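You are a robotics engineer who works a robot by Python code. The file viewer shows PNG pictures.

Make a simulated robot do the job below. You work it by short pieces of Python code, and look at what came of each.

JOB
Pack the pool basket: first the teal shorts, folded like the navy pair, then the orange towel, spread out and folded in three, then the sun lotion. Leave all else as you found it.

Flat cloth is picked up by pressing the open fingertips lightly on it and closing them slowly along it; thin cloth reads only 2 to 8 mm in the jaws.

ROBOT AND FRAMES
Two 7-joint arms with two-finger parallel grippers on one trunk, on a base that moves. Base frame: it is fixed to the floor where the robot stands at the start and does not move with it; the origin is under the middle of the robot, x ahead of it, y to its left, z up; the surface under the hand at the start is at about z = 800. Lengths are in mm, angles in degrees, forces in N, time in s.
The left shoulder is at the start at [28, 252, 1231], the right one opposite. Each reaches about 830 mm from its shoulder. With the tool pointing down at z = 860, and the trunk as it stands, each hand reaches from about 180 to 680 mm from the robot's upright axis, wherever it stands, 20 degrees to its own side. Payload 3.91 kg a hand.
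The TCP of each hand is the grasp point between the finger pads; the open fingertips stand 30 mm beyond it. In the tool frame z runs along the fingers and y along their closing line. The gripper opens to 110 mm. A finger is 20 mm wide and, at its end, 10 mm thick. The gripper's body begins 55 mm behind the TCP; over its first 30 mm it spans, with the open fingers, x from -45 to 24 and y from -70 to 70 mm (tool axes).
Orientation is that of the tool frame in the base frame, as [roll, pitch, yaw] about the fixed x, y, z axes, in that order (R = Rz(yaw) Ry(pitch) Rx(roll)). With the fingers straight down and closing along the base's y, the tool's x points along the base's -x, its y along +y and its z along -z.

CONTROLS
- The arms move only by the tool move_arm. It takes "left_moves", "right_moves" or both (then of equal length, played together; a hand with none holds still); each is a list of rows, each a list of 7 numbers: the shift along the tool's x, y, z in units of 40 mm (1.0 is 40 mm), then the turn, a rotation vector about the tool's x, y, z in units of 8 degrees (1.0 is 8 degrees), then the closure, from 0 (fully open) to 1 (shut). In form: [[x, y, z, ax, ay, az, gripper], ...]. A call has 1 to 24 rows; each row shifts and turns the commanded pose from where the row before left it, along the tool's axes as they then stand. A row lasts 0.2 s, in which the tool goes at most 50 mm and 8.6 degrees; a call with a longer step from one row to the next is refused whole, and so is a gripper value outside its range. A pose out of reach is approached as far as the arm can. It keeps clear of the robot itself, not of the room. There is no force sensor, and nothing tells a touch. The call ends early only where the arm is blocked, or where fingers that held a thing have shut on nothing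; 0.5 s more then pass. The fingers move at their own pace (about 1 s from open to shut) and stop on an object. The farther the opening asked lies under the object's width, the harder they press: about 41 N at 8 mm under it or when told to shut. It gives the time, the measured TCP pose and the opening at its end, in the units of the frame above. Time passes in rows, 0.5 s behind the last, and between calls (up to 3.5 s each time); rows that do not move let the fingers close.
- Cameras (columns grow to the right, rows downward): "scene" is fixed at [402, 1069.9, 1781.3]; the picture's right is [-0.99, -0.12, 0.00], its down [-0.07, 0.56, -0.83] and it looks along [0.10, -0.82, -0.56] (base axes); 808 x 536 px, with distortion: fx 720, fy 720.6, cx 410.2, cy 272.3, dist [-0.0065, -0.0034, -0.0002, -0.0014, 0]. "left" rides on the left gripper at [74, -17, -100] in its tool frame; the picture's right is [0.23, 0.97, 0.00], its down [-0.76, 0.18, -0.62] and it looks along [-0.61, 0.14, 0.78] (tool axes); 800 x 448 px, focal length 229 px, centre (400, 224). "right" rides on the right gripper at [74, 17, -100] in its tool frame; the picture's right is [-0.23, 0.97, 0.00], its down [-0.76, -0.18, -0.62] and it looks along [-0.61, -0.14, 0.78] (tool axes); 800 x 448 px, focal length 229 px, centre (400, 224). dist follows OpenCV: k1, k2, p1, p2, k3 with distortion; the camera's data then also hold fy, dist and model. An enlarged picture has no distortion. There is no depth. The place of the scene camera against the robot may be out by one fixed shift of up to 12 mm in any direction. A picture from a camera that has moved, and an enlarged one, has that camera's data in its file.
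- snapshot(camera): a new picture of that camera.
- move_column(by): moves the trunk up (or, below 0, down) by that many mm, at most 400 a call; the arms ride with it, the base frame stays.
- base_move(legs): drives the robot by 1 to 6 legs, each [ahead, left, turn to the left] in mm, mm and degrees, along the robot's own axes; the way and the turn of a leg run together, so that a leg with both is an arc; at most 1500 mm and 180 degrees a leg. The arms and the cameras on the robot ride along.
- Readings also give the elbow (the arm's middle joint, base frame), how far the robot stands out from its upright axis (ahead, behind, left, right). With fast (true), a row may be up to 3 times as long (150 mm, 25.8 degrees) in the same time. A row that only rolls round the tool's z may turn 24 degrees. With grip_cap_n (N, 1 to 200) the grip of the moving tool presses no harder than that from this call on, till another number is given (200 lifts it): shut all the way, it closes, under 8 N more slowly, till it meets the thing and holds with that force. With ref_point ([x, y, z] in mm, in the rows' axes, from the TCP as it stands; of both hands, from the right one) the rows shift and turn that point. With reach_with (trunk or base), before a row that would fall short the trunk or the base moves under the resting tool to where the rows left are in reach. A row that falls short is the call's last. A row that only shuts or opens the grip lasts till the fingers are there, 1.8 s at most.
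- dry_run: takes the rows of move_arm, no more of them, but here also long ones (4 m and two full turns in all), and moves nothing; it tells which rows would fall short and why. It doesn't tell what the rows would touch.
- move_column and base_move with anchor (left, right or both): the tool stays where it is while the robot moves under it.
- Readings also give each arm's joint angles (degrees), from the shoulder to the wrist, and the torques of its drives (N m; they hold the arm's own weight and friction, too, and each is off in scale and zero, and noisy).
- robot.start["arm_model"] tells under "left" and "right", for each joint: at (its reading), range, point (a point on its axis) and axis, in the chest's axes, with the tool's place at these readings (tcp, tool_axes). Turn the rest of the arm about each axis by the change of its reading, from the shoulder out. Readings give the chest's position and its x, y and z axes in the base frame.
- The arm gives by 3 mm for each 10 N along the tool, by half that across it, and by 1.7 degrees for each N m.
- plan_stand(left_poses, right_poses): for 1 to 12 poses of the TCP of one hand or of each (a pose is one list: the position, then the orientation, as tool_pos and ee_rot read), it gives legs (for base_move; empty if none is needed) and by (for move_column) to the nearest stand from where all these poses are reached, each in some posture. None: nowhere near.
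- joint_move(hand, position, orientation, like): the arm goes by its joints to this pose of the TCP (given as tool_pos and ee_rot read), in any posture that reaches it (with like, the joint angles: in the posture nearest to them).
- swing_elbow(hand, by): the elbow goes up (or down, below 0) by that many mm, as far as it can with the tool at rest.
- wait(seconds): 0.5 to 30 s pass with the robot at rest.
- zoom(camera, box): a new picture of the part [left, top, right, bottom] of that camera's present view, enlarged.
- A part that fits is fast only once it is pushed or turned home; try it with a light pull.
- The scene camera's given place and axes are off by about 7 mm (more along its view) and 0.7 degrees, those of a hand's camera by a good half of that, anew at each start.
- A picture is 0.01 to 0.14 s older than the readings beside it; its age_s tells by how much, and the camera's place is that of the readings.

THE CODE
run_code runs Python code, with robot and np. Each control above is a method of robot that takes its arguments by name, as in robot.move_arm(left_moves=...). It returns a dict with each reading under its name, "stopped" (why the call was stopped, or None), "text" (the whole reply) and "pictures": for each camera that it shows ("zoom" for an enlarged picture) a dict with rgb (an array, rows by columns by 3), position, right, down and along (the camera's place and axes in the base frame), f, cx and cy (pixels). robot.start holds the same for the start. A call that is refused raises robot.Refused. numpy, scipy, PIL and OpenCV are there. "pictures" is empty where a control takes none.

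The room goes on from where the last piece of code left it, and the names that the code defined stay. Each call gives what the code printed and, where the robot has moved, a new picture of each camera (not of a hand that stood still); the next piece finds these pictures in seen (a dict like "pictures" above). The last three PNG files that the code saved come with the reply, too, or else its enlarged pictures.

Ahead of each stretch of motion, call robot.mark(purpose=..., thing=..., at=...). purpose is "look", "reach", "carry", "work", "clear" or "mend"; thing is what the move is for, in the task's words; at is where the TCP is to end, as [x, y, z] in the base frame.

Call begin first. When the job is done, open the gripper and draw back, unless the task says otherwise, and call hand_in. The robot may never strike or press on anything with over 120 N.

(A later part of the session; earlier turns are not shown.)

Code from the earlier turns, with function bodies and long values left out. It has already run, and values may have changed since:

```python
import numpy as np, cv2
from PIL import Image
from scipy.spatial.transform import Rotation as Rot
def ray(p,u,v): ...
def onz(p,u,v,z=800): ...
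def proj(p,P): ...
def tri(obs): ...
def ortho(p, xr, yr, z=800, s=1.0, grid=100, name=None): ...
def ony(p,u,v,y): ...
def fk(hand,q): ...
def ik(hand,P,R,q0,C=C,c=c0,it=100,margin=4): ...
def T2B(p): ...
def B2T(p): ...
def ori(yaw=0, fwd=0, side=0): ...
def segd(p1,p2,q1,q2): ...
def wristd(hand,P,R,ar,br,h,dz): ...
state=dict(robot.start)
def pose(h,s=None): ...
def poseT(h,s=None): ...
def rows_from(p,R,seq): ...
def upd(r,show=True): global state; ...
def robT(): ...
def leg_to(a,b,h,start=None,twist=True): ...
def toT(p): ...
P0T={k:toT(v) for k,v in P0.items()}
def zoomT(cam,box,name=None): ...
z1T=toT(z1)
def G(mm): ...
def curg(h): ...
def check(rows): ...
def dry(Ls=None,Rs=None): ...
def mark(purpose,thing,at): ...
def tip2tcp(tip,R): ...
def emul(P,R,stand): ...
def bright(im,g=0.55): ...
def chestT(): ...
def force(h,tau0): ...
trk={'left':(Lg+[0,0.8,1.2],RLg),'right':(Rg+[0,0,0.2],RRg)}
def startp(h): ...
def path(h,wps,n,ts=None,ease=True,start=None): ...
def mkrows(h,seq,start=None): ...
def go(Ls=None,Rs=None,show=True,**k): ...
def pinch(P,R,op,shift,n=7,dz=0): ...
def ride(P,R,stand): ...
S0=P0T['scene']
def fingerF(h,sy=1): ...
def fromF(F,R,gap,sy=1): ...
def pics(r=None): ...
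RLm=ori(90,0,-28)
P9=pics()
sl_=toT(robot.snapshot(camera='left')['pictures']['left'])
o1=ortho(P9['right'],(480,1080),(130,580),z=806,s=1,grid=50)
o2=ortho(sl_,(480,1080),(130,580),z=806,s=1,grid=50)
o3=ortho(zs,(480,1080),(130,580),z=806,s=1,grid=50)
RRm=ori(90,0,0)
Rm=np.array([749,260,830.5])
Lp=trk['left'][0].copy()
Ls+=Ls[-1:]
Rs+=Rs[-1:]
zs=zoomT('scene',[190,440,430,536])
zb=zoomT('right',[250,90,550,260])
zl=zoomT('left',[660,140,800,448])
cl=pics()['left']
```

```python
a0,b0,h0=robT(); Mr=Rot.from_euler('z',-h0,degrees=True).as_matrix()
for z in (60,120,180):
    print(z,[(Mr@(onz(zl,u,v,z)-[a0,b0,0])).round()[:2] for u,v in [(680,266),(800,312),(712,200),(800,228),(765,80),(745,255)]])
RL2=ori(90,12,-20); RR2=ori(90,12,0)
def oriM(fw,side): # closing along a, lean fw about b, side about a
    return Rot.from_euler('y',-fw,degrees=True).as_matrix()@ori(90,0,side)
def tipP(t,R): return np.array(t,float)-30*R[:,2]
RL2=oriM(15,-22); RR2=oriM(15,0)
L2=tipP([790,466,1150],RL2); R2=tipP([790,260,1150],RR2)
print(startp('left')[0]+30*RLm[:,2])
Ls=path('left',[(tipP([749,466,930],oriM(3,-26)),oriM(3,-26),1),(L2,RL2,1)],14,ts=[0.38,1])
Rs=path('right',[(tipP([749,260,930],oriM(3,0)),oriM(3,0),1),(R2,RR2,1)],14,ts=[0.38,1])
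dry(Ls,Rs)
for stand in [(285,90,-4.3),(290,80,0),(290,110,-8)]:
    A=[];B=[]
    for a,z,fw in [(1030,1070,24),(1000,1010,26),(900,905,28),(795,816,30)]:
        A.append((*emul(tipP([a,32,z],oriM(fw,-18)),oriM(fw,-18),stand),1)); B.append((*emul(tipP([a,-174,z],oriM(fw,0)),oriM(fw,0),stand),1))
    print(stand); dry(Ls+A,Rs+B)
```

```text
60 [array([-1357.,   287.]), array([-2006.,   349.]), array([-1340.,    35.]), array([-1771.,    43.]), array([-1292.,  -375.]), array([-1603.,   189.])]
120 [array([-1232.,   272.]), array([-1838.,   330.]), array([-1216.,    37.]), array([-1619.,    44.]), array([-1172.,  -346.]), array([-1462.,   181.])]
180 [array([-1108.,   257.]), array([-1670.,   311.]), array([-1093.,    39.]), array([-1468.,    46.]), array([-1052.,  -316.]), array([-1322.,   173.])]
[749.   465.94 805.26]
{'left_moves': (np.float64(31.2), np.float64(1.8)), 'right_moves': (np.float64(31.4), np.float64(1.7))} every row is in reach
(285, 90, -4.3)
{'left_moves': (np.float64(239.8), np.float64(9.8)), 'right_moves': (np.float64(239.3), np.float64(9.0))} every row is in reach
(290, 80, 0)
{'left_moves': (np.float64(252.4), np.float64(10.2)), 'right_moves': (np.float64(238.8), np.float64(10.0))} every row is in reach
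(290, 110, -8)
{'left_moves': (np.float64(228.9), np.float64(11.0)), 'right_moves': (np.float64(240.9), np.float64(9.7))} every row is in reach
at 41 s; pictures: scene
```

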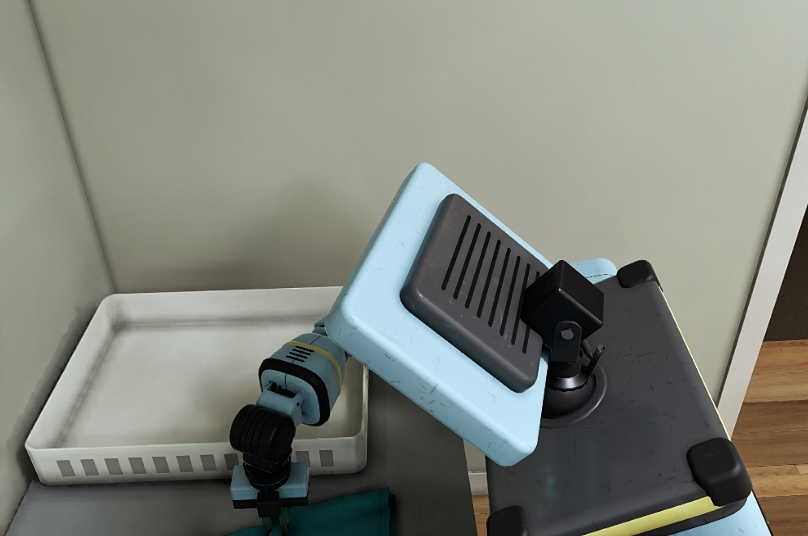

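```python
L2=tipP([800,466,1150],RL2); R2=tipP([800,260,1150],RR2)
Ls=path('left',[(tipP([750,466,930],oriM(3,-26)),oriM(3,-26),1),(L2,RL2,1)],14,ts=[0.38,1])
Rs=path('right',[(tipP([750,260,930],oriM(3,0)),oriM(3,0),1),(R2,RR2,1)],14,ts=[0.38,1])
mark('work','teal shorts',R2)
r=go(Ls,Rs)
```

```text
t 44.7 stopped None
left T [ 792.3  475.8 1176.9] z-axis [ 0.24 -0.37 -0.9 ] y-axis [-0.97 -0.   -0.26] gap 9.2 q [123.2, 26.0, -55.0, 93.8, -90.2, 101.4, -20.1] tau [21.55, -1.24, 11.27, -2.24, -0.11, -0.31, -0.12]
right T [ 792.2  259.2 1178.8] z-axis [ 0.26  0.   -0.97] y-axis [-0.97 -0.   -0.26] gap 9.8 q [140.8, 27.2, -79.3, 86.5, 96.6, -103.2, -33.7] tau [19.68, -0.13, 7.98, -1.88, -0.41, 0.1, -0.06]
robot T [255.4 433.6] -4.3 trunk [-383.0, 132.0]
left err [-0.5 -1.5  0. ] 0.2
right err [-0.1 -0.8 -0.2] 0.3
at 45 s; pictures: scene, right, left
```

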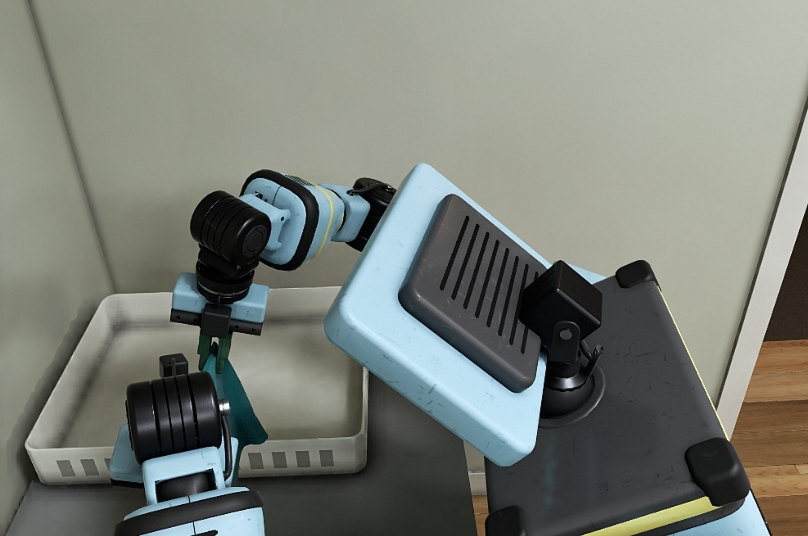

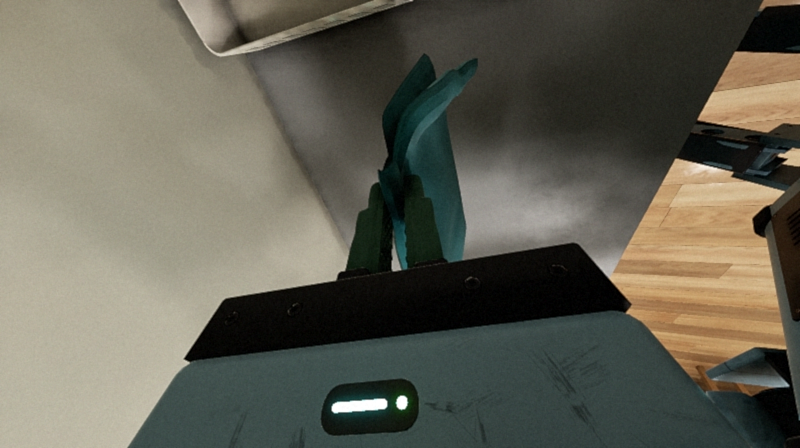

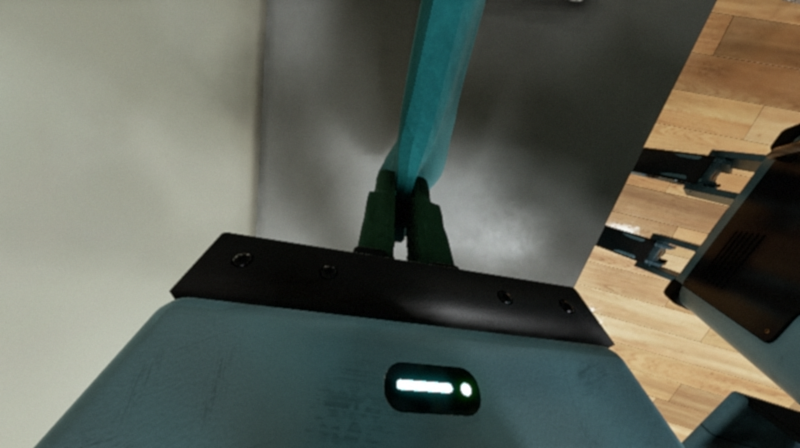

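```python
P10=pics()
zb=zoomT('right',[300,40,540,280]); Image.fromarray(bright(zb['rgb'],0.55)).save('b.png')
zs=zoomT('scene',[150,320,330,480]); Image.fromarray(bright(zs['rgb'],0.7)).save('a.png')
print('hem corner',tri([(P10['right'],477,59),(P10['scene'],268,438)]))
print(state['stands out'],[B2T(state[h+'_elbow']) for h in ('left','right')])
for stand in [(285,130,-6),(285,120,-4.3)]:
    A=[];B=[]
    for a,z,fw in [(1030,1070,24),(1000,1010,26),(900,905,28),(795,816,30)]:
        A.append((*emul(tipP([a,32,z],oriM(fw,-20)),oriM(fw,-20),stand),1)); B.append((*emul(tipP([a,-174,z],oriM(fw,0)),oriM(fw,0),stand),1))
    print(stand,[ride(*poseT(h),stand)[0] for h in ('left','right')]); dry(A,B)
```

```text
hem corner (array([752.64, 219.3 , 956.56]), [1.7999921082960109, 1.7999921082960542])
[590.0, 300.0, 460.0, 450.0] [array([ 659.71,  776.68, 1161.  ]), array([ 579.15,   26.77, 1241.  ])]
(285, 130, -6) [array([ 822.91,  156.23, 1176.9 ]), array([ 816.31,  -60.25, 1178.8 ])]
{'left_moves': (np.float64(240.8), np.float64(9.5)), 'right_moves': (np.float64(245.6), np.float64(9.2))} every row is in reach
(285, 120, -4.3) [array([ 821.9 ,  162.18, 1176.9 ]), array([ 821.72,  -54.4 , 1178.8 ])]
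{'left_moves': (np.float64(244.5), np.float64(9.2)), 'right_moves': (np.float64(244.1), np.float64(9.0))} every row is in reach
at 47 s; pictures: scene, b.png, a.png
```

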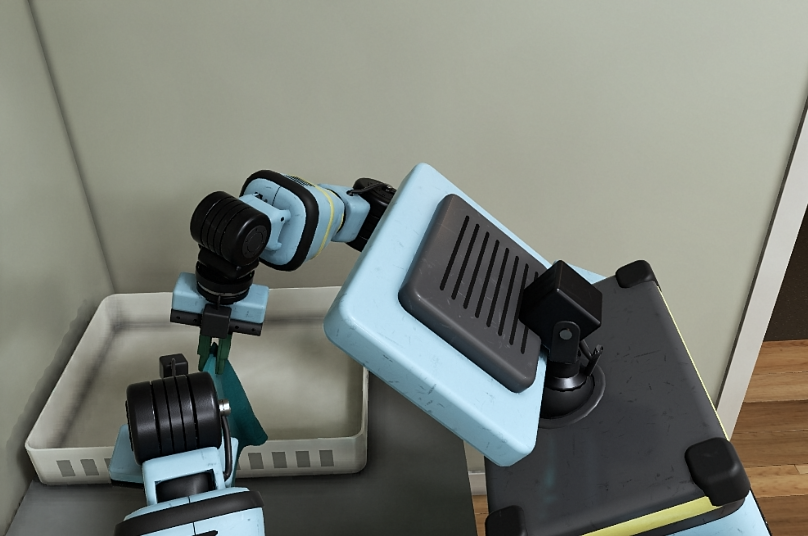

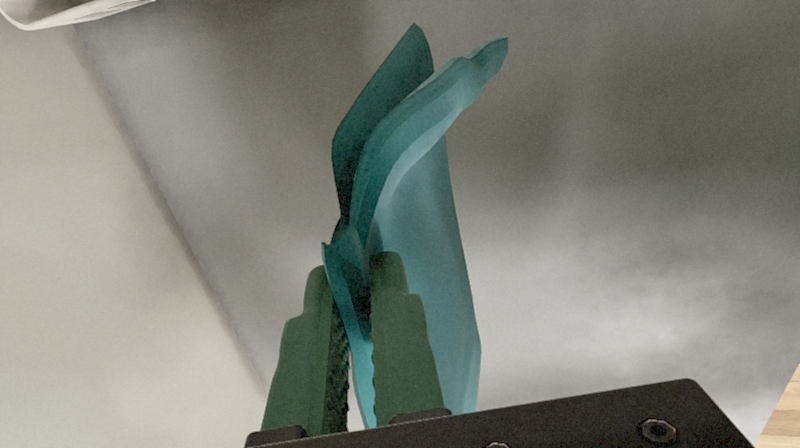

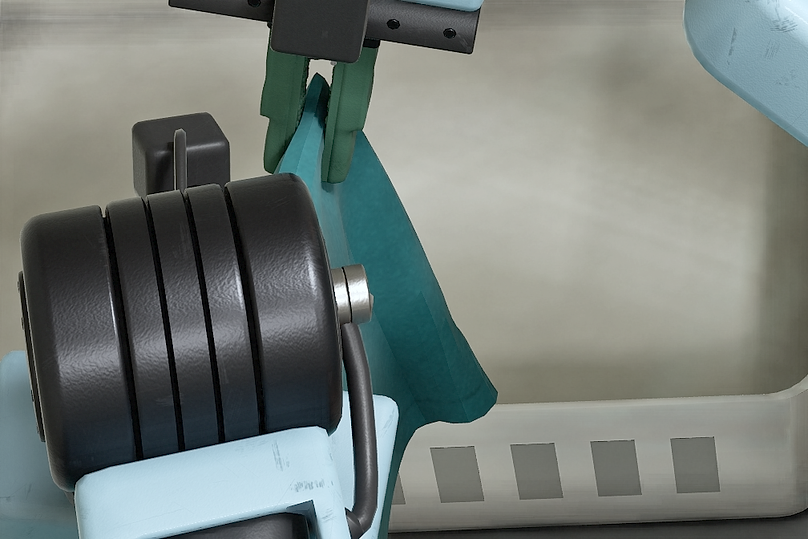

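```python
stand=(285,122,-4.3)
mark('carry','teal shorts',ride(*poseT('right'),stand)[0])
trk.clear()
r=upd(robot.base_move(legs=[leg_to(*stand)]))
print(state['stands out'],[B2T(state[h+'_elbow']) for h in ('left','right')])
```

```text
t 50.9 stopped None
left T [ 822.7  160.2 1176.8] z-axis [ 0.24 -0.37 -0.9 ] y-axis [-0.97 -0.   -0.26] gap 9.2 q [123.2, 26.1, -55.0, 93.8, -90.2, 101.4, -20.1] tau [21.01, -0.61, 11.6, -1.68, -0.1, -0.48, -0.12]
right T [ 822.8  -56.5 1178.5] z-axis [ 0.26  0.   -0.97] y-axis [-0.97 -0.   -0.26] gap 9.8 q [140.8, 27.3, -79.4, 86.5, 96.5, -103.1, -33.7] tau [18.96, 0.0, 8.01, -2.35, -0.45, 0.09, 0.03]
robot T [287.8 111.8] -4.7 trunk [-382.0, 132.0]
[590.0, 300.0, 460.0, 450.0] [array([ 690.34,  460.23, 1161.  ]), array([ 609.79, -289.58, 1241.1 ])]
at 51 s; pictures: scene, right, left
```

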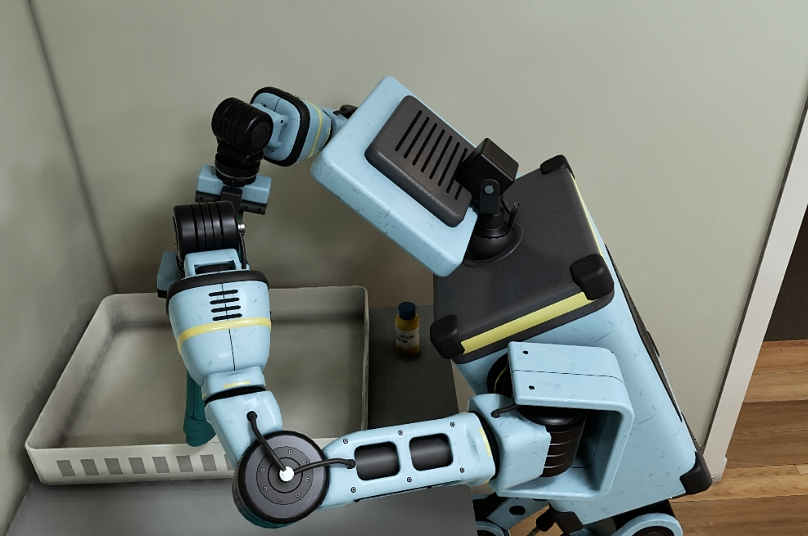

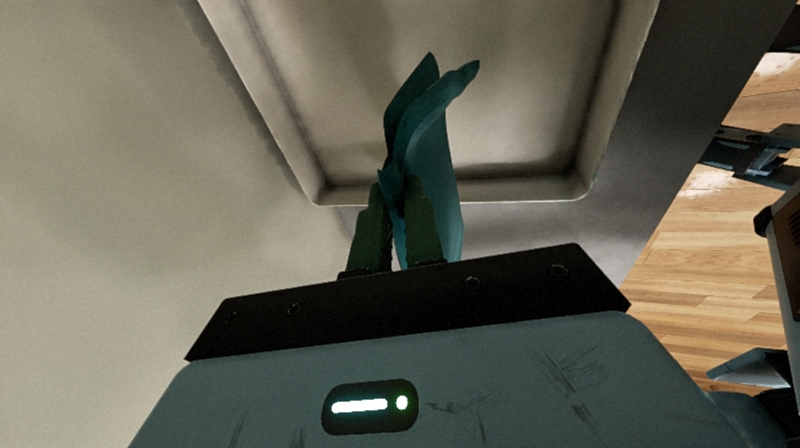

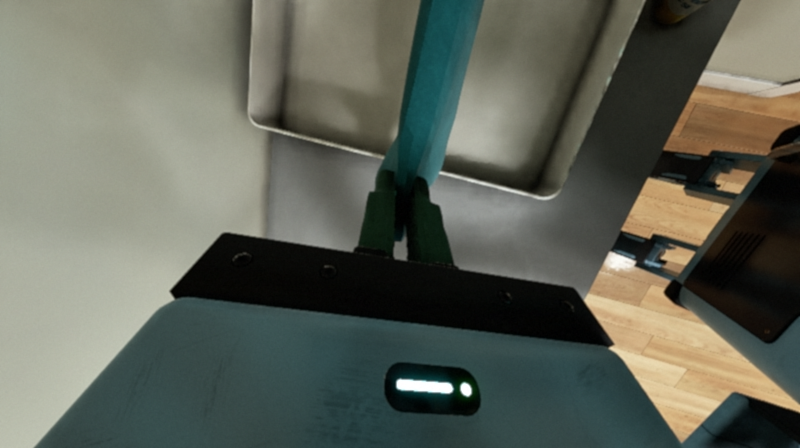

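```python
P11=pics()
def ona(p,u,v,a):
    o,d=ray(p,u,v); return o+d*(a-o[0])/d[0]
print('corner',[ona(S0,u,v,1188).round() for u,v in [(34,5),(70,135),(112,288)]])
print('baseboard',[onz(P11['left'],u,v,0).round() for u,v in [(702,85),(760,93)]],[onz(P11['left'],u,v,80).round() for u,v in [(706,71),(760,84)]])
print('rim',[onz(P11['right'],u,v,887).round() for u,v in [(316,202),(584,198),(450,203),(640,60),(240,80)]],[onz(P11['left'],u,v,887).round() for u,v in [(251,124),(551,196)]])
def simarm(h,seq,q=None):
    Cc,cc=chestT(); q=np.array(state[h+'_joint angles']) if q is None else q; out=[]
    for P,R,g in seq:
        q,e=ik(h,P,R,q,Cc,cc,margin=1); out.append((q.copy(),e,Cc@fk(h,q)[2][3]+cc))
    return out
def lay(b,side,wp):
    return [(tipP([a,b,z],oriM(fw,side)),oriM(fw,side),1) for a,z,fw in wp]
wp=[(930,1150,20),(1025,1085,24),(1005,1030,25),(905,915,28),(800,818,30)]
for q,e,el in simarm('right',path('right',lay(-170,0,wp),24))[::3]: print(q.round(),round(e,1),el.round())
```

```text
corner [array([1188., -391., 1446.]), array([1188., -387., 1195.]), array([1188., -379.,  824.])]
baseboard [array([-179., -439.,    0.]), array([-395., -445.,    0.])] [array([-107., -453.,   80.]), array([-304., -439.,   80.])]
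rim [array([1161.,  124.,  887.]), array([620., 140., 887.]), array([842., 141., 887.]), array([609., -51., 887.]), array([1182., -139.,  887.])] [array([1173.,  130.,  887.]), array([624., 135., 887.])]
[ 141.   29.  -80.   86.   96. -103.  -36.] 0.5 [ 606. -298. 1238.]
[ 140.   33.  -80.   79.   92. -101.  -48.] 0.0 [ 597. -318. 1230.]
[139.  29. -82.  64.  88. -97. -59.] 0.0 [ 609. -300. 1228.]
[133.  17. -84.  38.  84. -86. -73.] 0.1 [ 646. -232. 1206.]
[126.  29. -86.  65.  79. -78. -58.] 0.0 [ 627. -301. 1159.]
[120.  41. -89.  89.  72. -73. -44.] 0.0 [ 589. -360. 1126.]
[115.  49. -92. 106.  63. -69. -33.] 0.0 [ 556. -393. 1102.]
[110.  54. -95. 116.  53. -67. -24.] 0.0 [ 531. -411. 1083.]
at 51 s; pictures: none, as the robot has not moved
```

```python
mark('carry','teal shorts',poseT('right')[0])
r=upd(robot.swing_elbow(hand='right',by=140))
print(state['stands out'],[B2T(state[h+'_elbow']) for h in ('left','right')])
for q,e,el in simarm('right',path('right',lay(-170,0,wp),24))[::3]: print(q.round(),round(e,1),el.round())
```

```text
t 52.9 stopped None
left T [ 823.1  159.8 1176.6] z-axis [ 0.24 -0.37 -0.9 ] y-axis [-0.97 -0.   -0.26] gap 9.2 q [123.2, 26.1, -55.0, 93.8, -90.2, 101.4, -20.1] tau [21.76, -1.32, 11.77, -2.02, -0.03, -0.4, -0.1]
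right T [ 823.   -56.7 1178.4] z-axis [ 0.26  0.   -0.97] y-axis [-0.97 -0.   -0.26] gap 9.8 q [167.2, 23.3, -119.0, 86.5, 122.9, -78.5, -42.3] tau [16.25, -0.12, 7.27, -5.21, -0.38, -0.05, -0.06]
robot T [287.9 111.6] -4.7 trunk [-382.0, 132.0]
[590.0, 300.0, 460.0, 440.0] [array([ 690.34,  460.23, 1161.  ]), array([ 546.74, -266.98, 1345.9 ])]
[ 167.   25. -120.   86.  122.  -79.  -45.] 0.0 [ 546. -275. 1342.]
[ 164.   29. -122.   79.  119.  -79.  -54.] 0.0 [ 549. -296. 1325.]
[ 158.   26. -122.   64.  118.  -78.  -63.] 0.0 [ 575. -282. 1306.]
[ 145.   14. -120.   38.  118.  -74.  -75.] 0.1 [ 633. -222. 1249.]
[ 145.   24. -126.   65.  110.  -58.  -60.] 0.0 [ 614. -278. 1245.]
[ 149.   32. -135.   89.   97.  -45.  -41.] 0.0 [ 587. -319. 1251.]
[ 151.   35. -143.  106.   77.  -39.  -19.] 0.0 [ 574. -337. 1249.]
[ 147.   39. -145.  116.   57.  -41.   -2.] 0.0 [ 569. -356. 1227.]
at 53 s; pictures: scene
```

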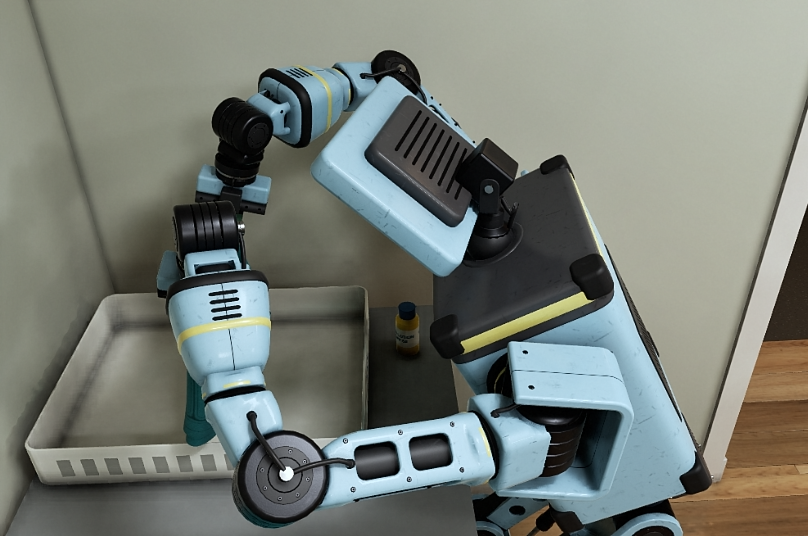

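```python
def lay2(b,s0,s1,wp):
    return [(tipP([a,b,z],oriM(fw,s)),oriM(fw,s),1) for (a,z,fw),s in zip(wp,np.linspace(s0,s1,len(wp)))]
wp=[(935,1140,22),(1050,1080,30),(1035,1035,30),(925,925,27),(808,818,24)]
LsA=path('left',lay2(46,-20,-14,wp),24); RsA=path('right',lay2(-159,-2,-8,wp),24)
dry(LsA,RsA)
for h,s in (('left',LsA),('right',RsA)):
    for q,e,el in simarm(h,s)[2::3]: print(h,q.round(),round(e,1),el.round())
```

```text
{'left_moves': (np.float64(38.5), np.float64(2.1)), 'right_moves': (np.float64(38.3), np.float64(2.0))} every row is in reach
left [125.  17. -59.  83. -96.  98. -24.] 0.0 [ 701.  408. 1173.]
left [ 127.    7.  -63.   66. -102.   92.  -32.] 0.0 [ 702.  351. 1184.]
left [ 128.   -2.  -65.   38. -107.   81.  -51.] 0.2 [ 695.  295. 1187.]
left [ 121.   -1.  -69.   42. -112.   73.  -49.] 0.1 [ 703.  304. 1144.]
left [ 113.    9.  -74.   70. -118.   75.  -31.] 0.0 [ 708.  361. 1093.]
left [ 106.   14.  -78.   87. -123.   77.  -18.] 0.0 [ 702.  390. 1055.]
left [ 101.   16.  -81.   97. -129.   78.   -9.] 0.0 [ 693.  402. 1025.]
left [  97.   17.  -84.  103. -133.   79.   -3.] 0.3 [ 685.  406. 1003.]
right [ 165.   27. -121.   82.  119.  -78.  -50.] 0.0 [ 549. -286. 1332.]
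right [ 160.   26. -123.   71.  116.  -76.  -58.] 0.0 [ 567. -285. 1313.]
right [ 148.   15. -122.   46.  114.  -71.  -68.] 0.1 [ 623. -228. 1267.]
right [ 144.   16. -126.   53.  108.  -59.  -60.] 0.1 [ 633. -234. 1241.]
right [ 148.   23. -134.   78.   99.  -51.  -42.] 0.0 [ 611. -275. 1255.]
right [ 151.   26. -141.   97.   87.  -45.  -24.] 0.0 [ 598. -293. 1261.]
right [ 150.   27. -146.  108.   74.  -44.   -8.] 0.0 [ 597. -300. 1254.]
right [ 146.   29. -146.  115.   64.  -47.    2.] 0.5 [ 600. -311. 1235.]
at 57 s; pictures: scene
```

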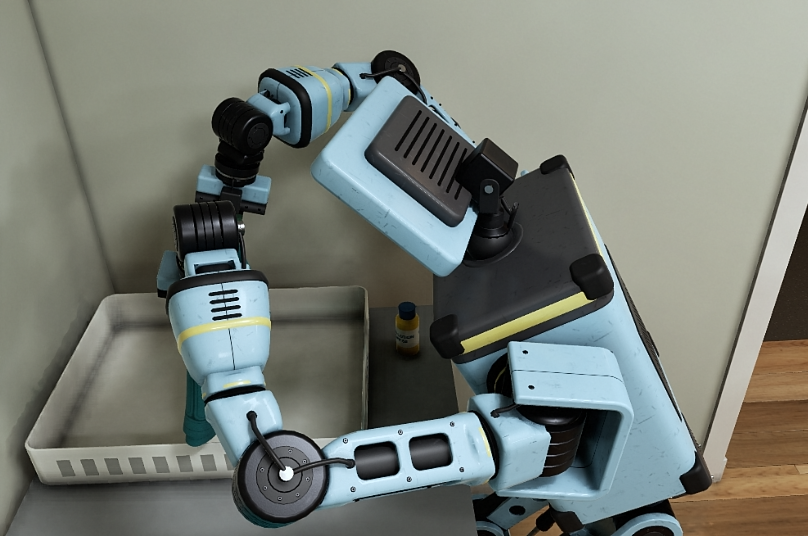

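```python
wp=[(935,1156,22),(1050,1085,30)]
Ls=path('left',lay2(46,-20,-19,wp),11); Rs=path('right',lay2(-159,-2,-3,wp),11)
mark('carry','teal shorts',Rs[-1][0])
r=go(Ls,Rs)
print(state['stands out'],[B2T(state[h+'_elbow']) for h in ('left','right')])
zs=zoomT('scene',[20,250,380,490]); Image.fromarray(bright(zs['rgb'],0.8)).save('a.png')
```

```text
t 60.0 stopped None
left T [1036.2   56.2 1109.6] z-axis [ 0.47 -0.33 -0.82] y-axis [-0.87  0.   -0.5 ] gap 9.0 q [127.5, -7.3, -66.2, 24.5, -107.5, 72.4, -59.8] tau [27.04, -0.06, 6.11, 0.13, -0.04, -0.78, -0.16]
right T [1035.2 -157.  1110.9] z-axis [ 0.5  -0.05 -0.86] y-axis [-0.87 -0.   -0.5 ] gap 9.8 q [137.8, 14.2, -105.1, 38.7, 96.7, -71.1, -69.2] tau [24.24, 2.06, 5.14, -2.1, -0.73, 0.34, 0.03]
robot T [287.9 111.6] -4.7 trunk [-382.0, 132.0]
left err [0.4 0.5 0. ] 0.2
right err [ 0.1  0.5 -0. ] 0.3
[800.0, 300.0, 310.0, 380.0] [array([ 688.92,  266.16, 1180.9 ]), array([ 644.86, -219.17, 1220.1 ])]
at 60 s; pictures: scene, right, left, a.png
```

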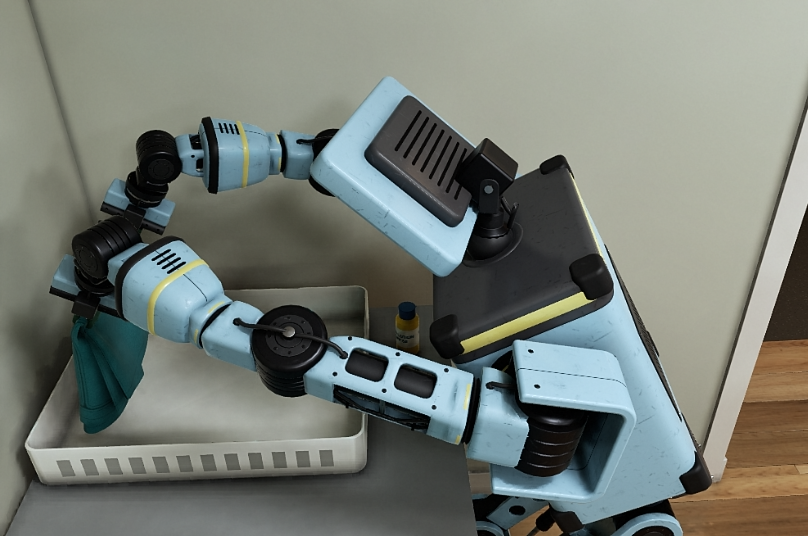

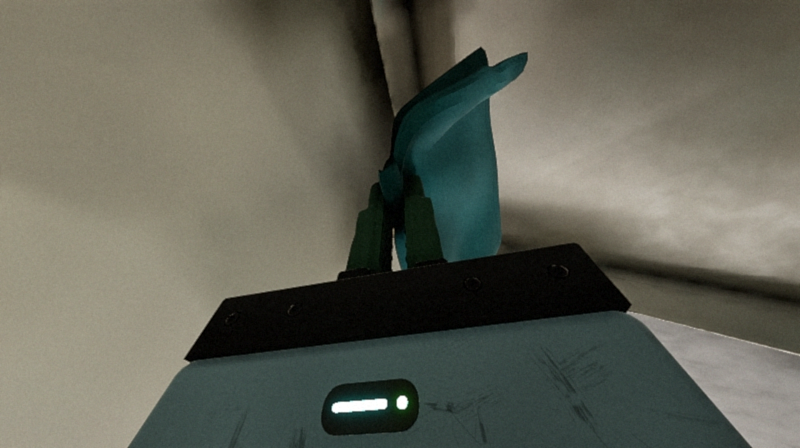

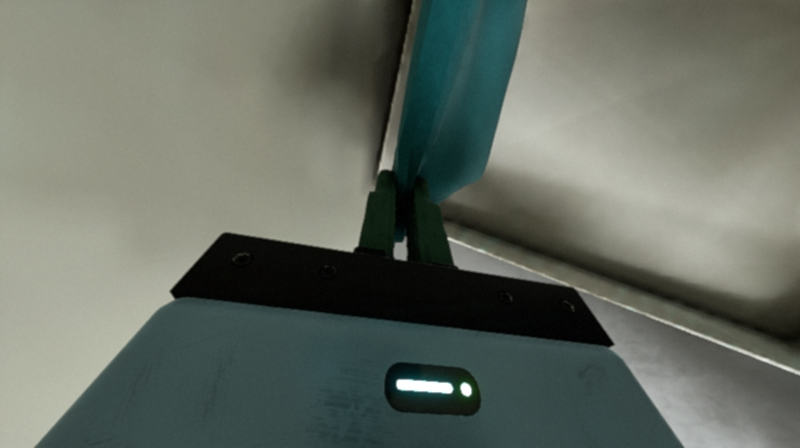

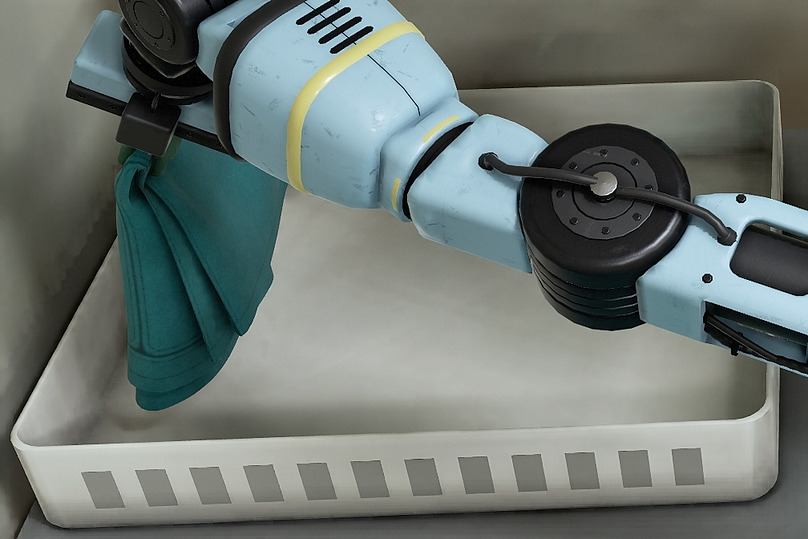

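```python
print('lowest',ony(zs,150,410,70))
wp=[(1035,1045,30),(980,985,29),(915,925,27)]
Ls=path('left',lay2(46,-18,-16,wp),9); Rs=path('right',lay2(-159,-4,-7,wp),9)
mark('carry','teal shorts',Rs[-1][0])
r=go(Ls,Rs)
print(state['stands out'],[B2T(state[h+'_elbow']) for h in ('left','right')])
zs=zoomT('scene',[20,250,380,490]); Image.fromarray(bright(zs['rgb'],0.8)).save('a.png')
wp=[(860,868,26),(805,818,24)]
for q,e,el in simarm('right',path('right',lay2(-159,-7,-8,wp),6)): print(q.round(),round(e,1),el.round())
```

```text
lowest [1101.83   70.    826.22]
t 62.8 stopped None
left T [901.8  53.3 951.3] z-axis [ 0.44 -0.27 -0.86] y-axis [-0.89  0.   -0.45] gap 9.0 q [108.6, 14.2, -77.1, 85.2, -120.9, 76.1, -19.8] tau [23.7, -1.49, 12.93, -0.7, -0.19, -0.19, -0.16]
right T [ 900.8 -156.1  951.5] z-axis [ 0.46 -0.12 -0.88] y-axis [-0.89  0.   -0.46] gap 9.8 q [137.8, 35.7, -117.7, 94.7, 76.6, -63.0, -28.9] tau [19.23, -0.84, 8.48, -2.75, -0.33, 0.01, -0.2]
robot T [287.9 111.6] -4.7 trunk [-382.0, 132.0]
left err [-0.1 -0.9  0.6] 0.1
right err [-0.7 -0.8 -0. ] 0.3
[660.0, 300.0, 380.0, 500.0] [array([ 703.76,  388.27, 1069.1 ]), array([ 596.15, -335.88, 1200.1 ])]
[ 137.   37. -118.   97.   75.  -63.  -27.] 0.4 [ 594. -340. 1196.]
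[ 136.   38. -120.  102.   72.  -62.  -23.] 0.0 [ 591. -347. 1190.]
[ 135.   40. -121.  106.   68.  -62.  -18.] 0.0 [ 586. -355. 1182.]
[ 134.   41. -123.  110.   65.  -62.  -14.] 0.0 [ 584. -360. 1174.]
[ 132.   41. -124.  113.   62.  -63.  -11.] 0.0 [ 582. -363. 1167.]
[ 131.   42. -125.  115.   59.  -63.   -8.] 0.5 [ 581. -366. 1161.]
at 63 s; pictures: scene, right, left, a.png
```

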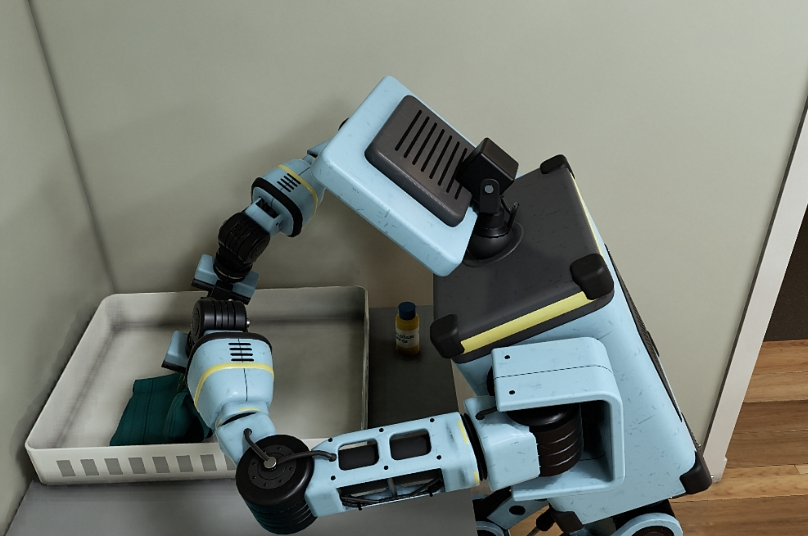

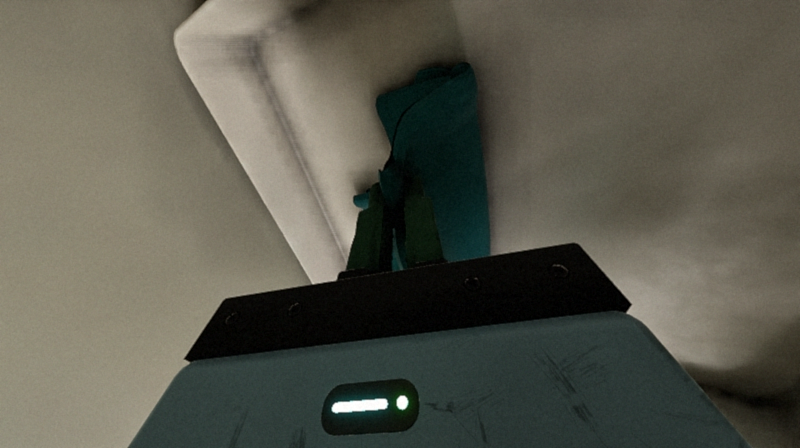

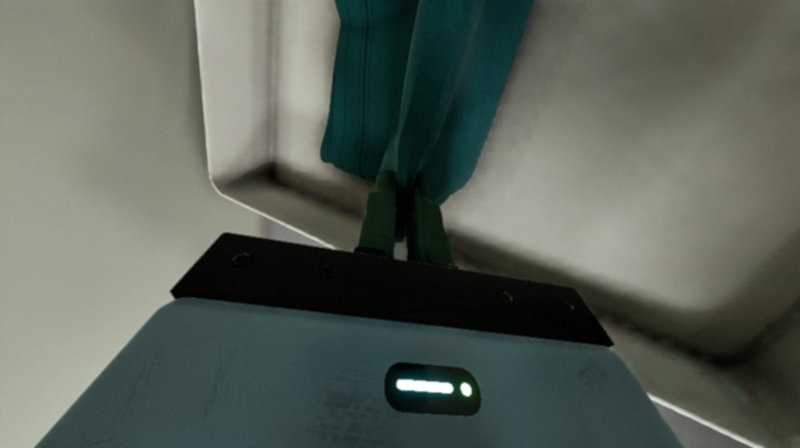

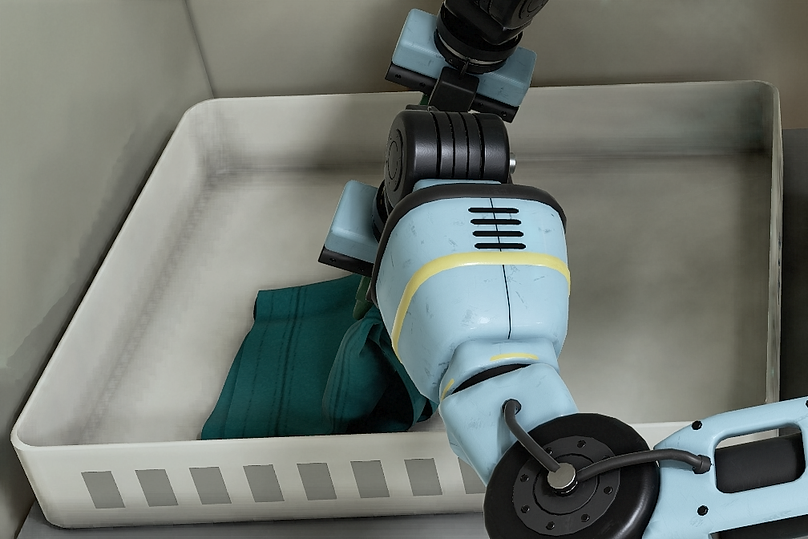

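```python
wpR=[(852,872,13),(795,822,2)]; wpL=[(852,872,20),(795,822,12)]
Ls=path('left',lay2(46,-15,-14,wpL),8); Rs=path('right',lay2(-159,-11,-14,wpR),8)
for q,e,el in simarm('right',Rs): print(q.round(),round(e,1),el.round())
dry(Ls,Rs)
mark('carry','teal shorts',Rs[-1][0])
r=go(Ls,Rs)
print(state['stands out'],[B2T(state[h+'_elbow']) for h in ('left','right')])
zs=zoomT('scene',[20,250,380,490]); Image.fromarray(bright(zs['rgb'],0.8)).save('a.png')
zb=zoomT('right',[150,0,600,252]); Image.fromarray(bright(zb['rgb'],0.5)).save('b.png')
```

```text
[ 137.   35. -118.   95.   78.  -64.  -29.] 0.2 [ 598. -334. 1199.]
[ 137.   35. -119.   96.   80.  -66.  -30.] 0.4 [ 599. -333. 1197.]
[ 136.   35. -119.   96.   82.  -68.  -30.] 0.0 [ 602. -331. 1193.]
[ 135.   34. -120.   97.   84.  -70.  -30.] 0.0 [ 605. -328. 1189.]
[ 134.   34. -121.   98.   85.  -72.  -30.] 0.0 [ 607. -327. 1184.]
[ 133.   33. -122.   99.   87.  -73.  -29.] 0.0 [ 609. -325. 1178.]
[ 132.   33. -122.   99.   88.  -74.  -29.] 0.3 [ 611. -324. 1174.]
[ 132.   33. -123.   99.   88.  -74.  -29.] 0.2 [ 613. -322. 1169.]
{'left_moves': (np.float64(23.4), np.float64(2.5)), 'right_moves': (np.float64(22.8), np.float64(4.4))} every row is in reach
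t 65.1 stopped None
left T [789.2  52.8 852.4] z-axis [ 0.2  -0.25 -0.95] y-axis [-0.98  0.   -0.21] gap 9.0 q [97.8, 16.2, -80.1, 98.0, -119.1, 80.8, -7.9] tau [18.48, -2.31, 11.18, 0.4, 0.27, 0.05, -0.16]
right T [ 794.6 -152.2  852.2] z-axis [ 0.04 -0.24 -0.97] y-axis [-1.   -0.   -0.04] gap 10.1 q [131.8, 32.8, -122.8, 99.4, 88.4, -74.1, -29.4] tau [16.55, -1.53, 6.42, -1.68, 0.1, -0.3, -0.08]
robot T [287.9 111.6] -4.7 trunk [-382.0, 132.0]
left err [ 0.3 -0.4  1.9] 0.2
right err [ 0.6 -0.5  1.1] 0.3
[580.0, 300.0, 380.0, 490.0] [array([ 687.84,  401.04, 1008.  ]), array([ 612.43, -323.27, 1171.  ])]
at 65 s; pictures: scene, right, left, a.png, b.png
```

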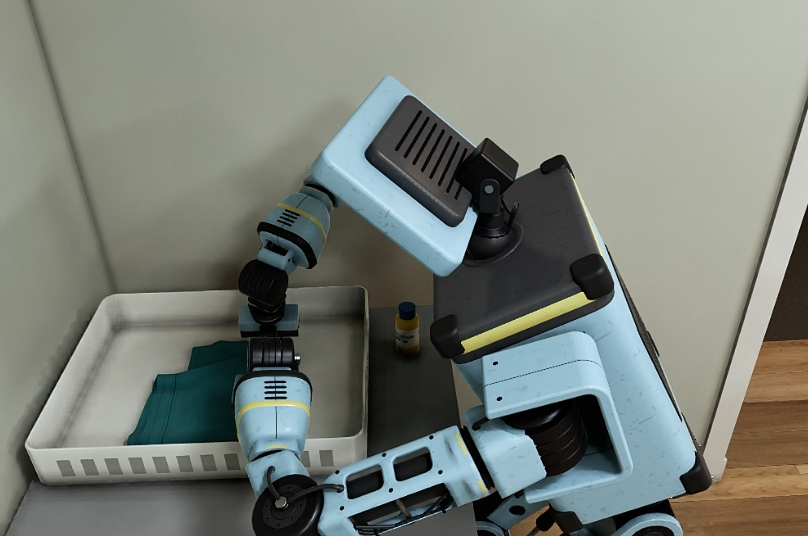

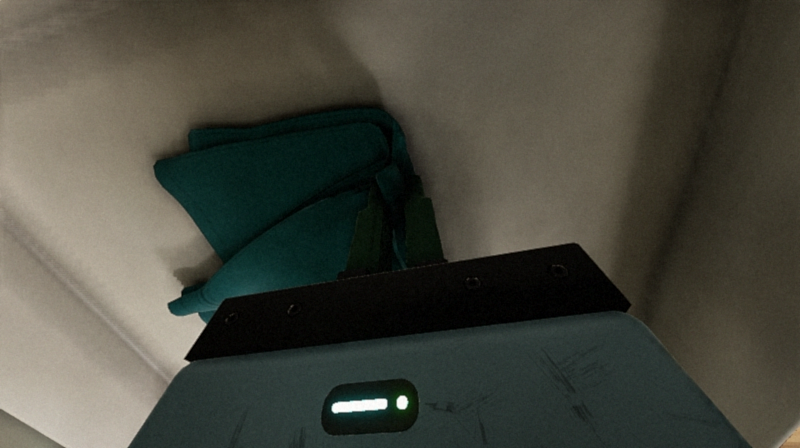

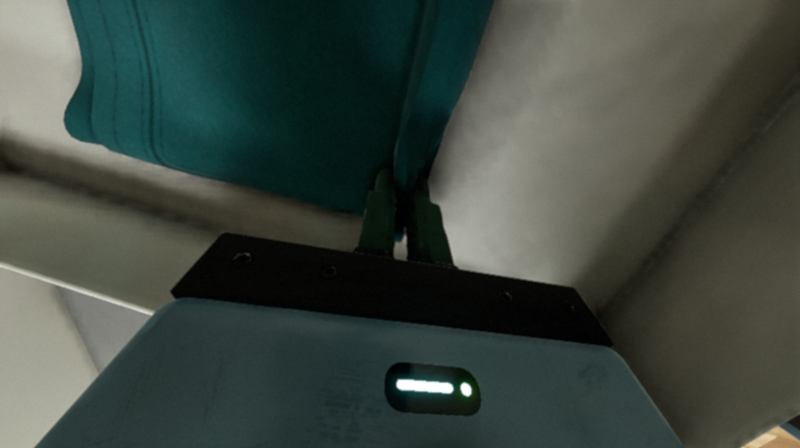

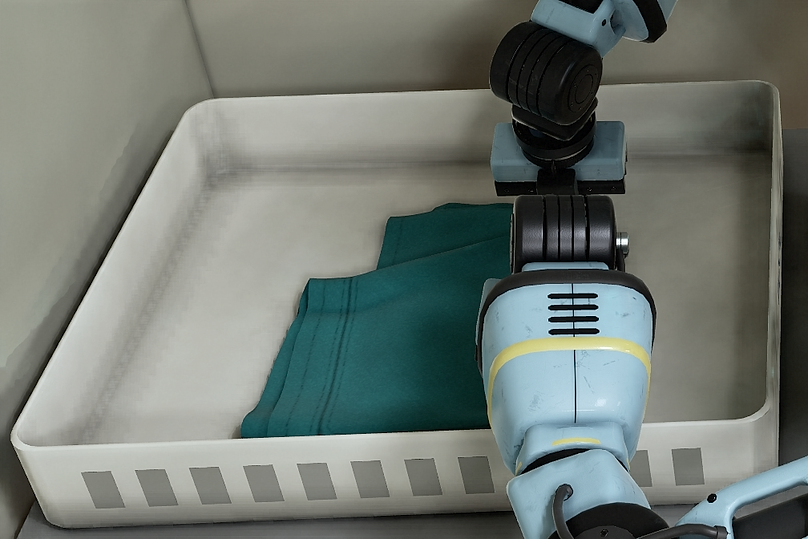

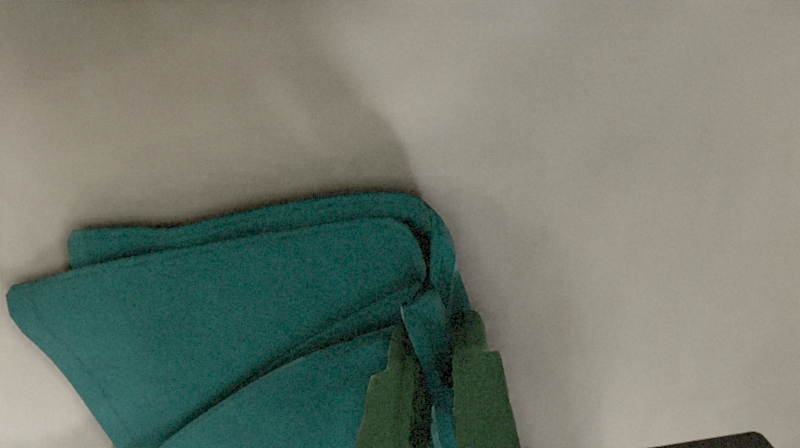

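```python
def rob2T(p,stand=None):
    a0,b0,h0=stand or robT(); return Rot.from_euler('z',h0,degrees=True).as_matrix()@np.array(p,float)+[a0,b0,0]
def relseq(b,side,fw0):
    out=[]
    for a,z,fw,g in [(789,823,fw0,22),(779,825,fw0-3,36),(765,828,fw0-6,44),(752,838,fw0-8,48),(745,862,fw0-8,50)]:
        R=oriM(fw,side); out.append((tipP([a,b,z],R),R,G(g)))
    return out
Ls=relseq(46,-14,11); Rs=relseq(-159,-14,0)
h0=robT()[2]
Ls+=path('left',[([745,75,965],ori(75,0,-10),G(55)),(rob2T([440,130,1060]),ori(h0,0,0),G(70))],15,ts=[0.3,1],start=Ls[-1])
Rs+=path('right',[([755,-135,965],ori(75,0,-10),G(55)),(rob2T([450,-130,1060]),ori(h0,0,0),G(70))],15,ts=[0.3,1],start=Rs[-1])
for q,e,el in simarm('right',Rs)[::2]: print(q.round(),round(e,1),el.round())
dry(Ls,Rs)
```

```text
[ 132.   33. -123.   99.   90.  -75.  -30.] 0.2 [ 613. -322. 1170.]
[ 132.   33. -122.  100.   95.  -79.  -33.] 0.3 [ 612. -323. 1171.]
[ 136.   35. -121.  104.   99.  -83.  -32.] 0.0 [ 601. -333. 1190.]
[ 139.   36. -120.  105.  100.  -83.  -27.] 0.2 [ 593. -338. 1203.]
[ 142.   37. -118.  108.  101.  -83.  -20.] 0.4 [ 584. -343. 1219.]
[ 145.   37. -116.  108.  104.  -84.   -7.] 0.4 [ 578. -341. 1234.]
[ 148.   36. -115.  107.  110.  -84.   11.] 0.5 [ 575. -335. 1250.]
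[ 151.   35. -114.  106.  114.  -84.   30.] 0.5 [ 571. -329. 1265.]
[ 154.   34. -114.  107.  118.  -82.   48.] 0.4 [ 567. -322. 1279.]
[ 157.   32. -115.  109.  120.  -80.   62.] 0.3 [ 564. -316. 1291.]
{'left_moves': (np.float64(25.0), np.float64(9.6)), 'right_moves': (np.float64(25.0), np.float64(9.6))} every row is in reach
at 65 s; pictures: scene
```

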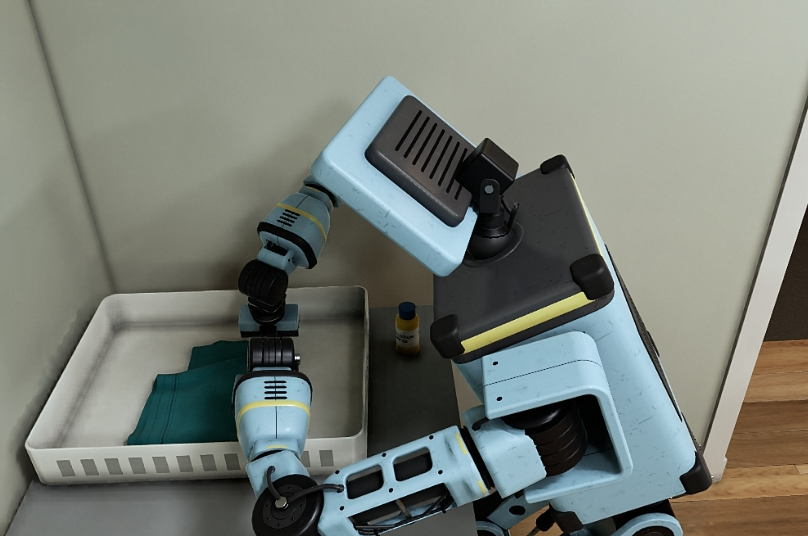

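```python
Ls=relseq(46,-14,11); Rs=relseq(-159,-14,0)
Ls+=path('left',[([760,105,965],ori(70,0,-10),G(55)),(rob2T([450,170,1060]),ori(h0,0,0),G(70))],17,ts=[0.3,1],start=Ls[-1])
Rs+=path('right',[([775,-110,965],ori(70,-4,-12),G(55)),(rob2T([465,-95,1060]),ori(h0,0,0),G(70))],17,ts=[0.3,1],start=Rs[-1])
print(min(el[1] for q,e,el in simarm('right',Rs)))
dry(Ls,Rs)
mark('clear','teal shorts',Rs[-1][0])
r=go(Ls,Rs)
print(state['stands out'],[B2T(state[h+'_elbow']) for h in ('left','right')])
```

```text
-332.9496145639345
{'left_moves': (np.float64(25.0), np.float64(7.9)), 'right_moves': (np.float64(25.0), np.float64(8.0))} every row is in reach
t 70.0 stopped None
left T [ 750.6  243.8 1061. ] z-axis [-0.   -0.01 -1.  ] y-axis [ 0.08  1.   -0.01] gap 68.9 q [130.8, 39.9, -81.7, 110.5, -75.1, 101.4, -107.5] tau [17.77, -1.17, 11.88, -2.73, 0.08, 0.08, -0.07]
right T [ 743.3  -21.4 1059.7] z-axis [-0. -0. -1.] y-axis [ 0.08  1.   -0.  ] gap 69.2 q [153.4, 26.4, -110.8, 103.3, 119.6, -80.3, 69.0] tau [16.51, -1.2, 8.41, -3.66, -0.02, 0.08, -0.01]
robot T [287.9 111.6] -4.7 trunk [-382.0, 132.0]
left err [ 0.3 -0.4  1. ] 0.3
right err [-0.3 -0.2 -0.3] 0.1
[510.0, 300.0, 510.0, 440.0] [array([ 655.28,  530.09, 1181.  ]), array([ 586.49, -284.61, 1288.  ])]
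at 70 s; pictures: scene, right, left
```

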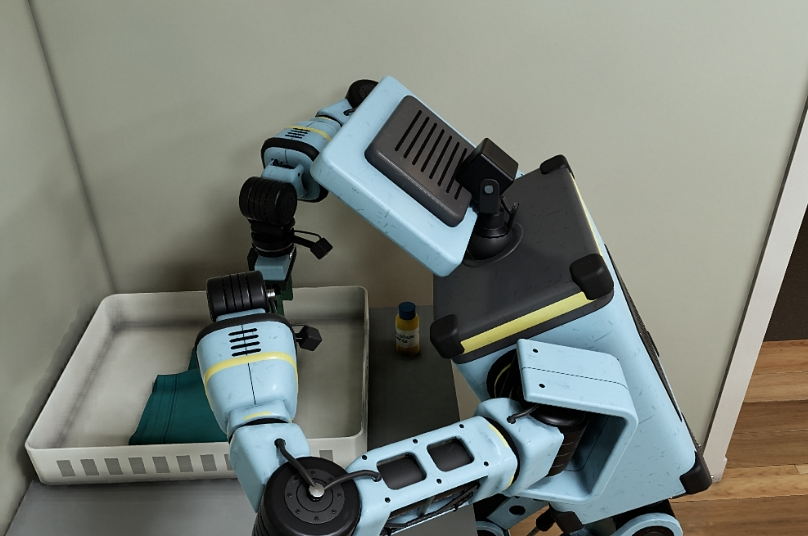

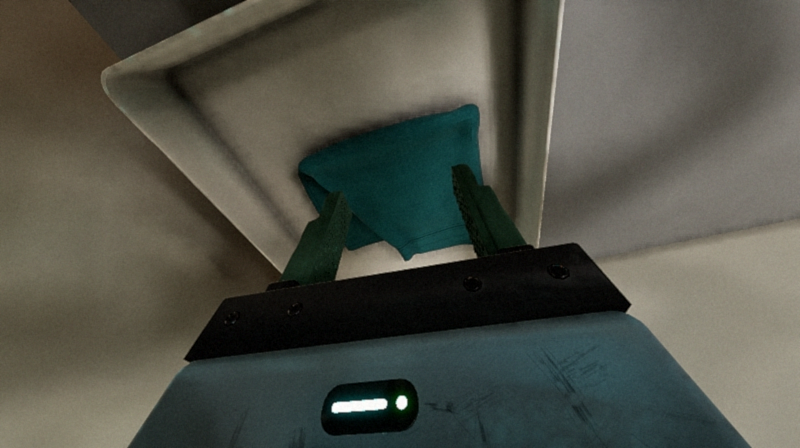

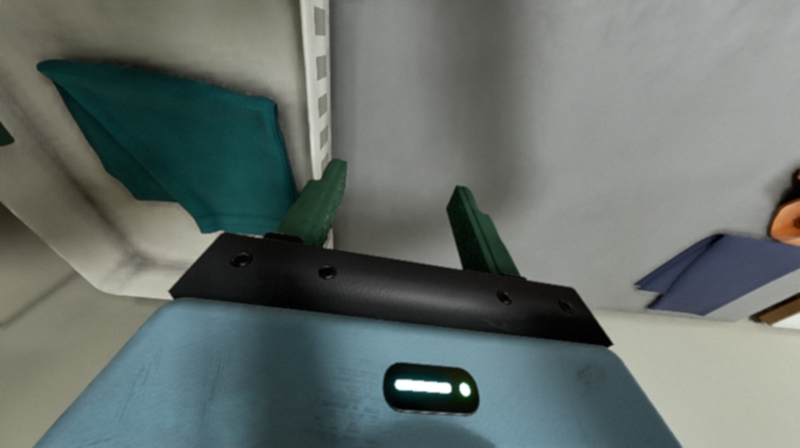

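```python
P12=pics()
zb=zoomT('right',[260,90,560,270]); Image.fromarray(bright(zb['rgb'],0.55)).save('b.png')
za=zoomT('left',[20,40,380,242]); Image.fromarray(bright(za['rgb'],0.65)).save('a.png')
o1=ortho(zb,(700,1150),(-280,150),z=812,s=1,grid=50)
o2=ortho(za,(700,1150),(-280,150),z=812,s=1,grid=50)
o3=ortho(z1T,(800,1250),(830,1260),z=806,s=1,grid=50)
Image.fromarray(bright(np.hstack([o1,o2,o3]),0.6)).save('c.png')
```

```text
at 70 s; pictures: b.png, a.png, c.png
```

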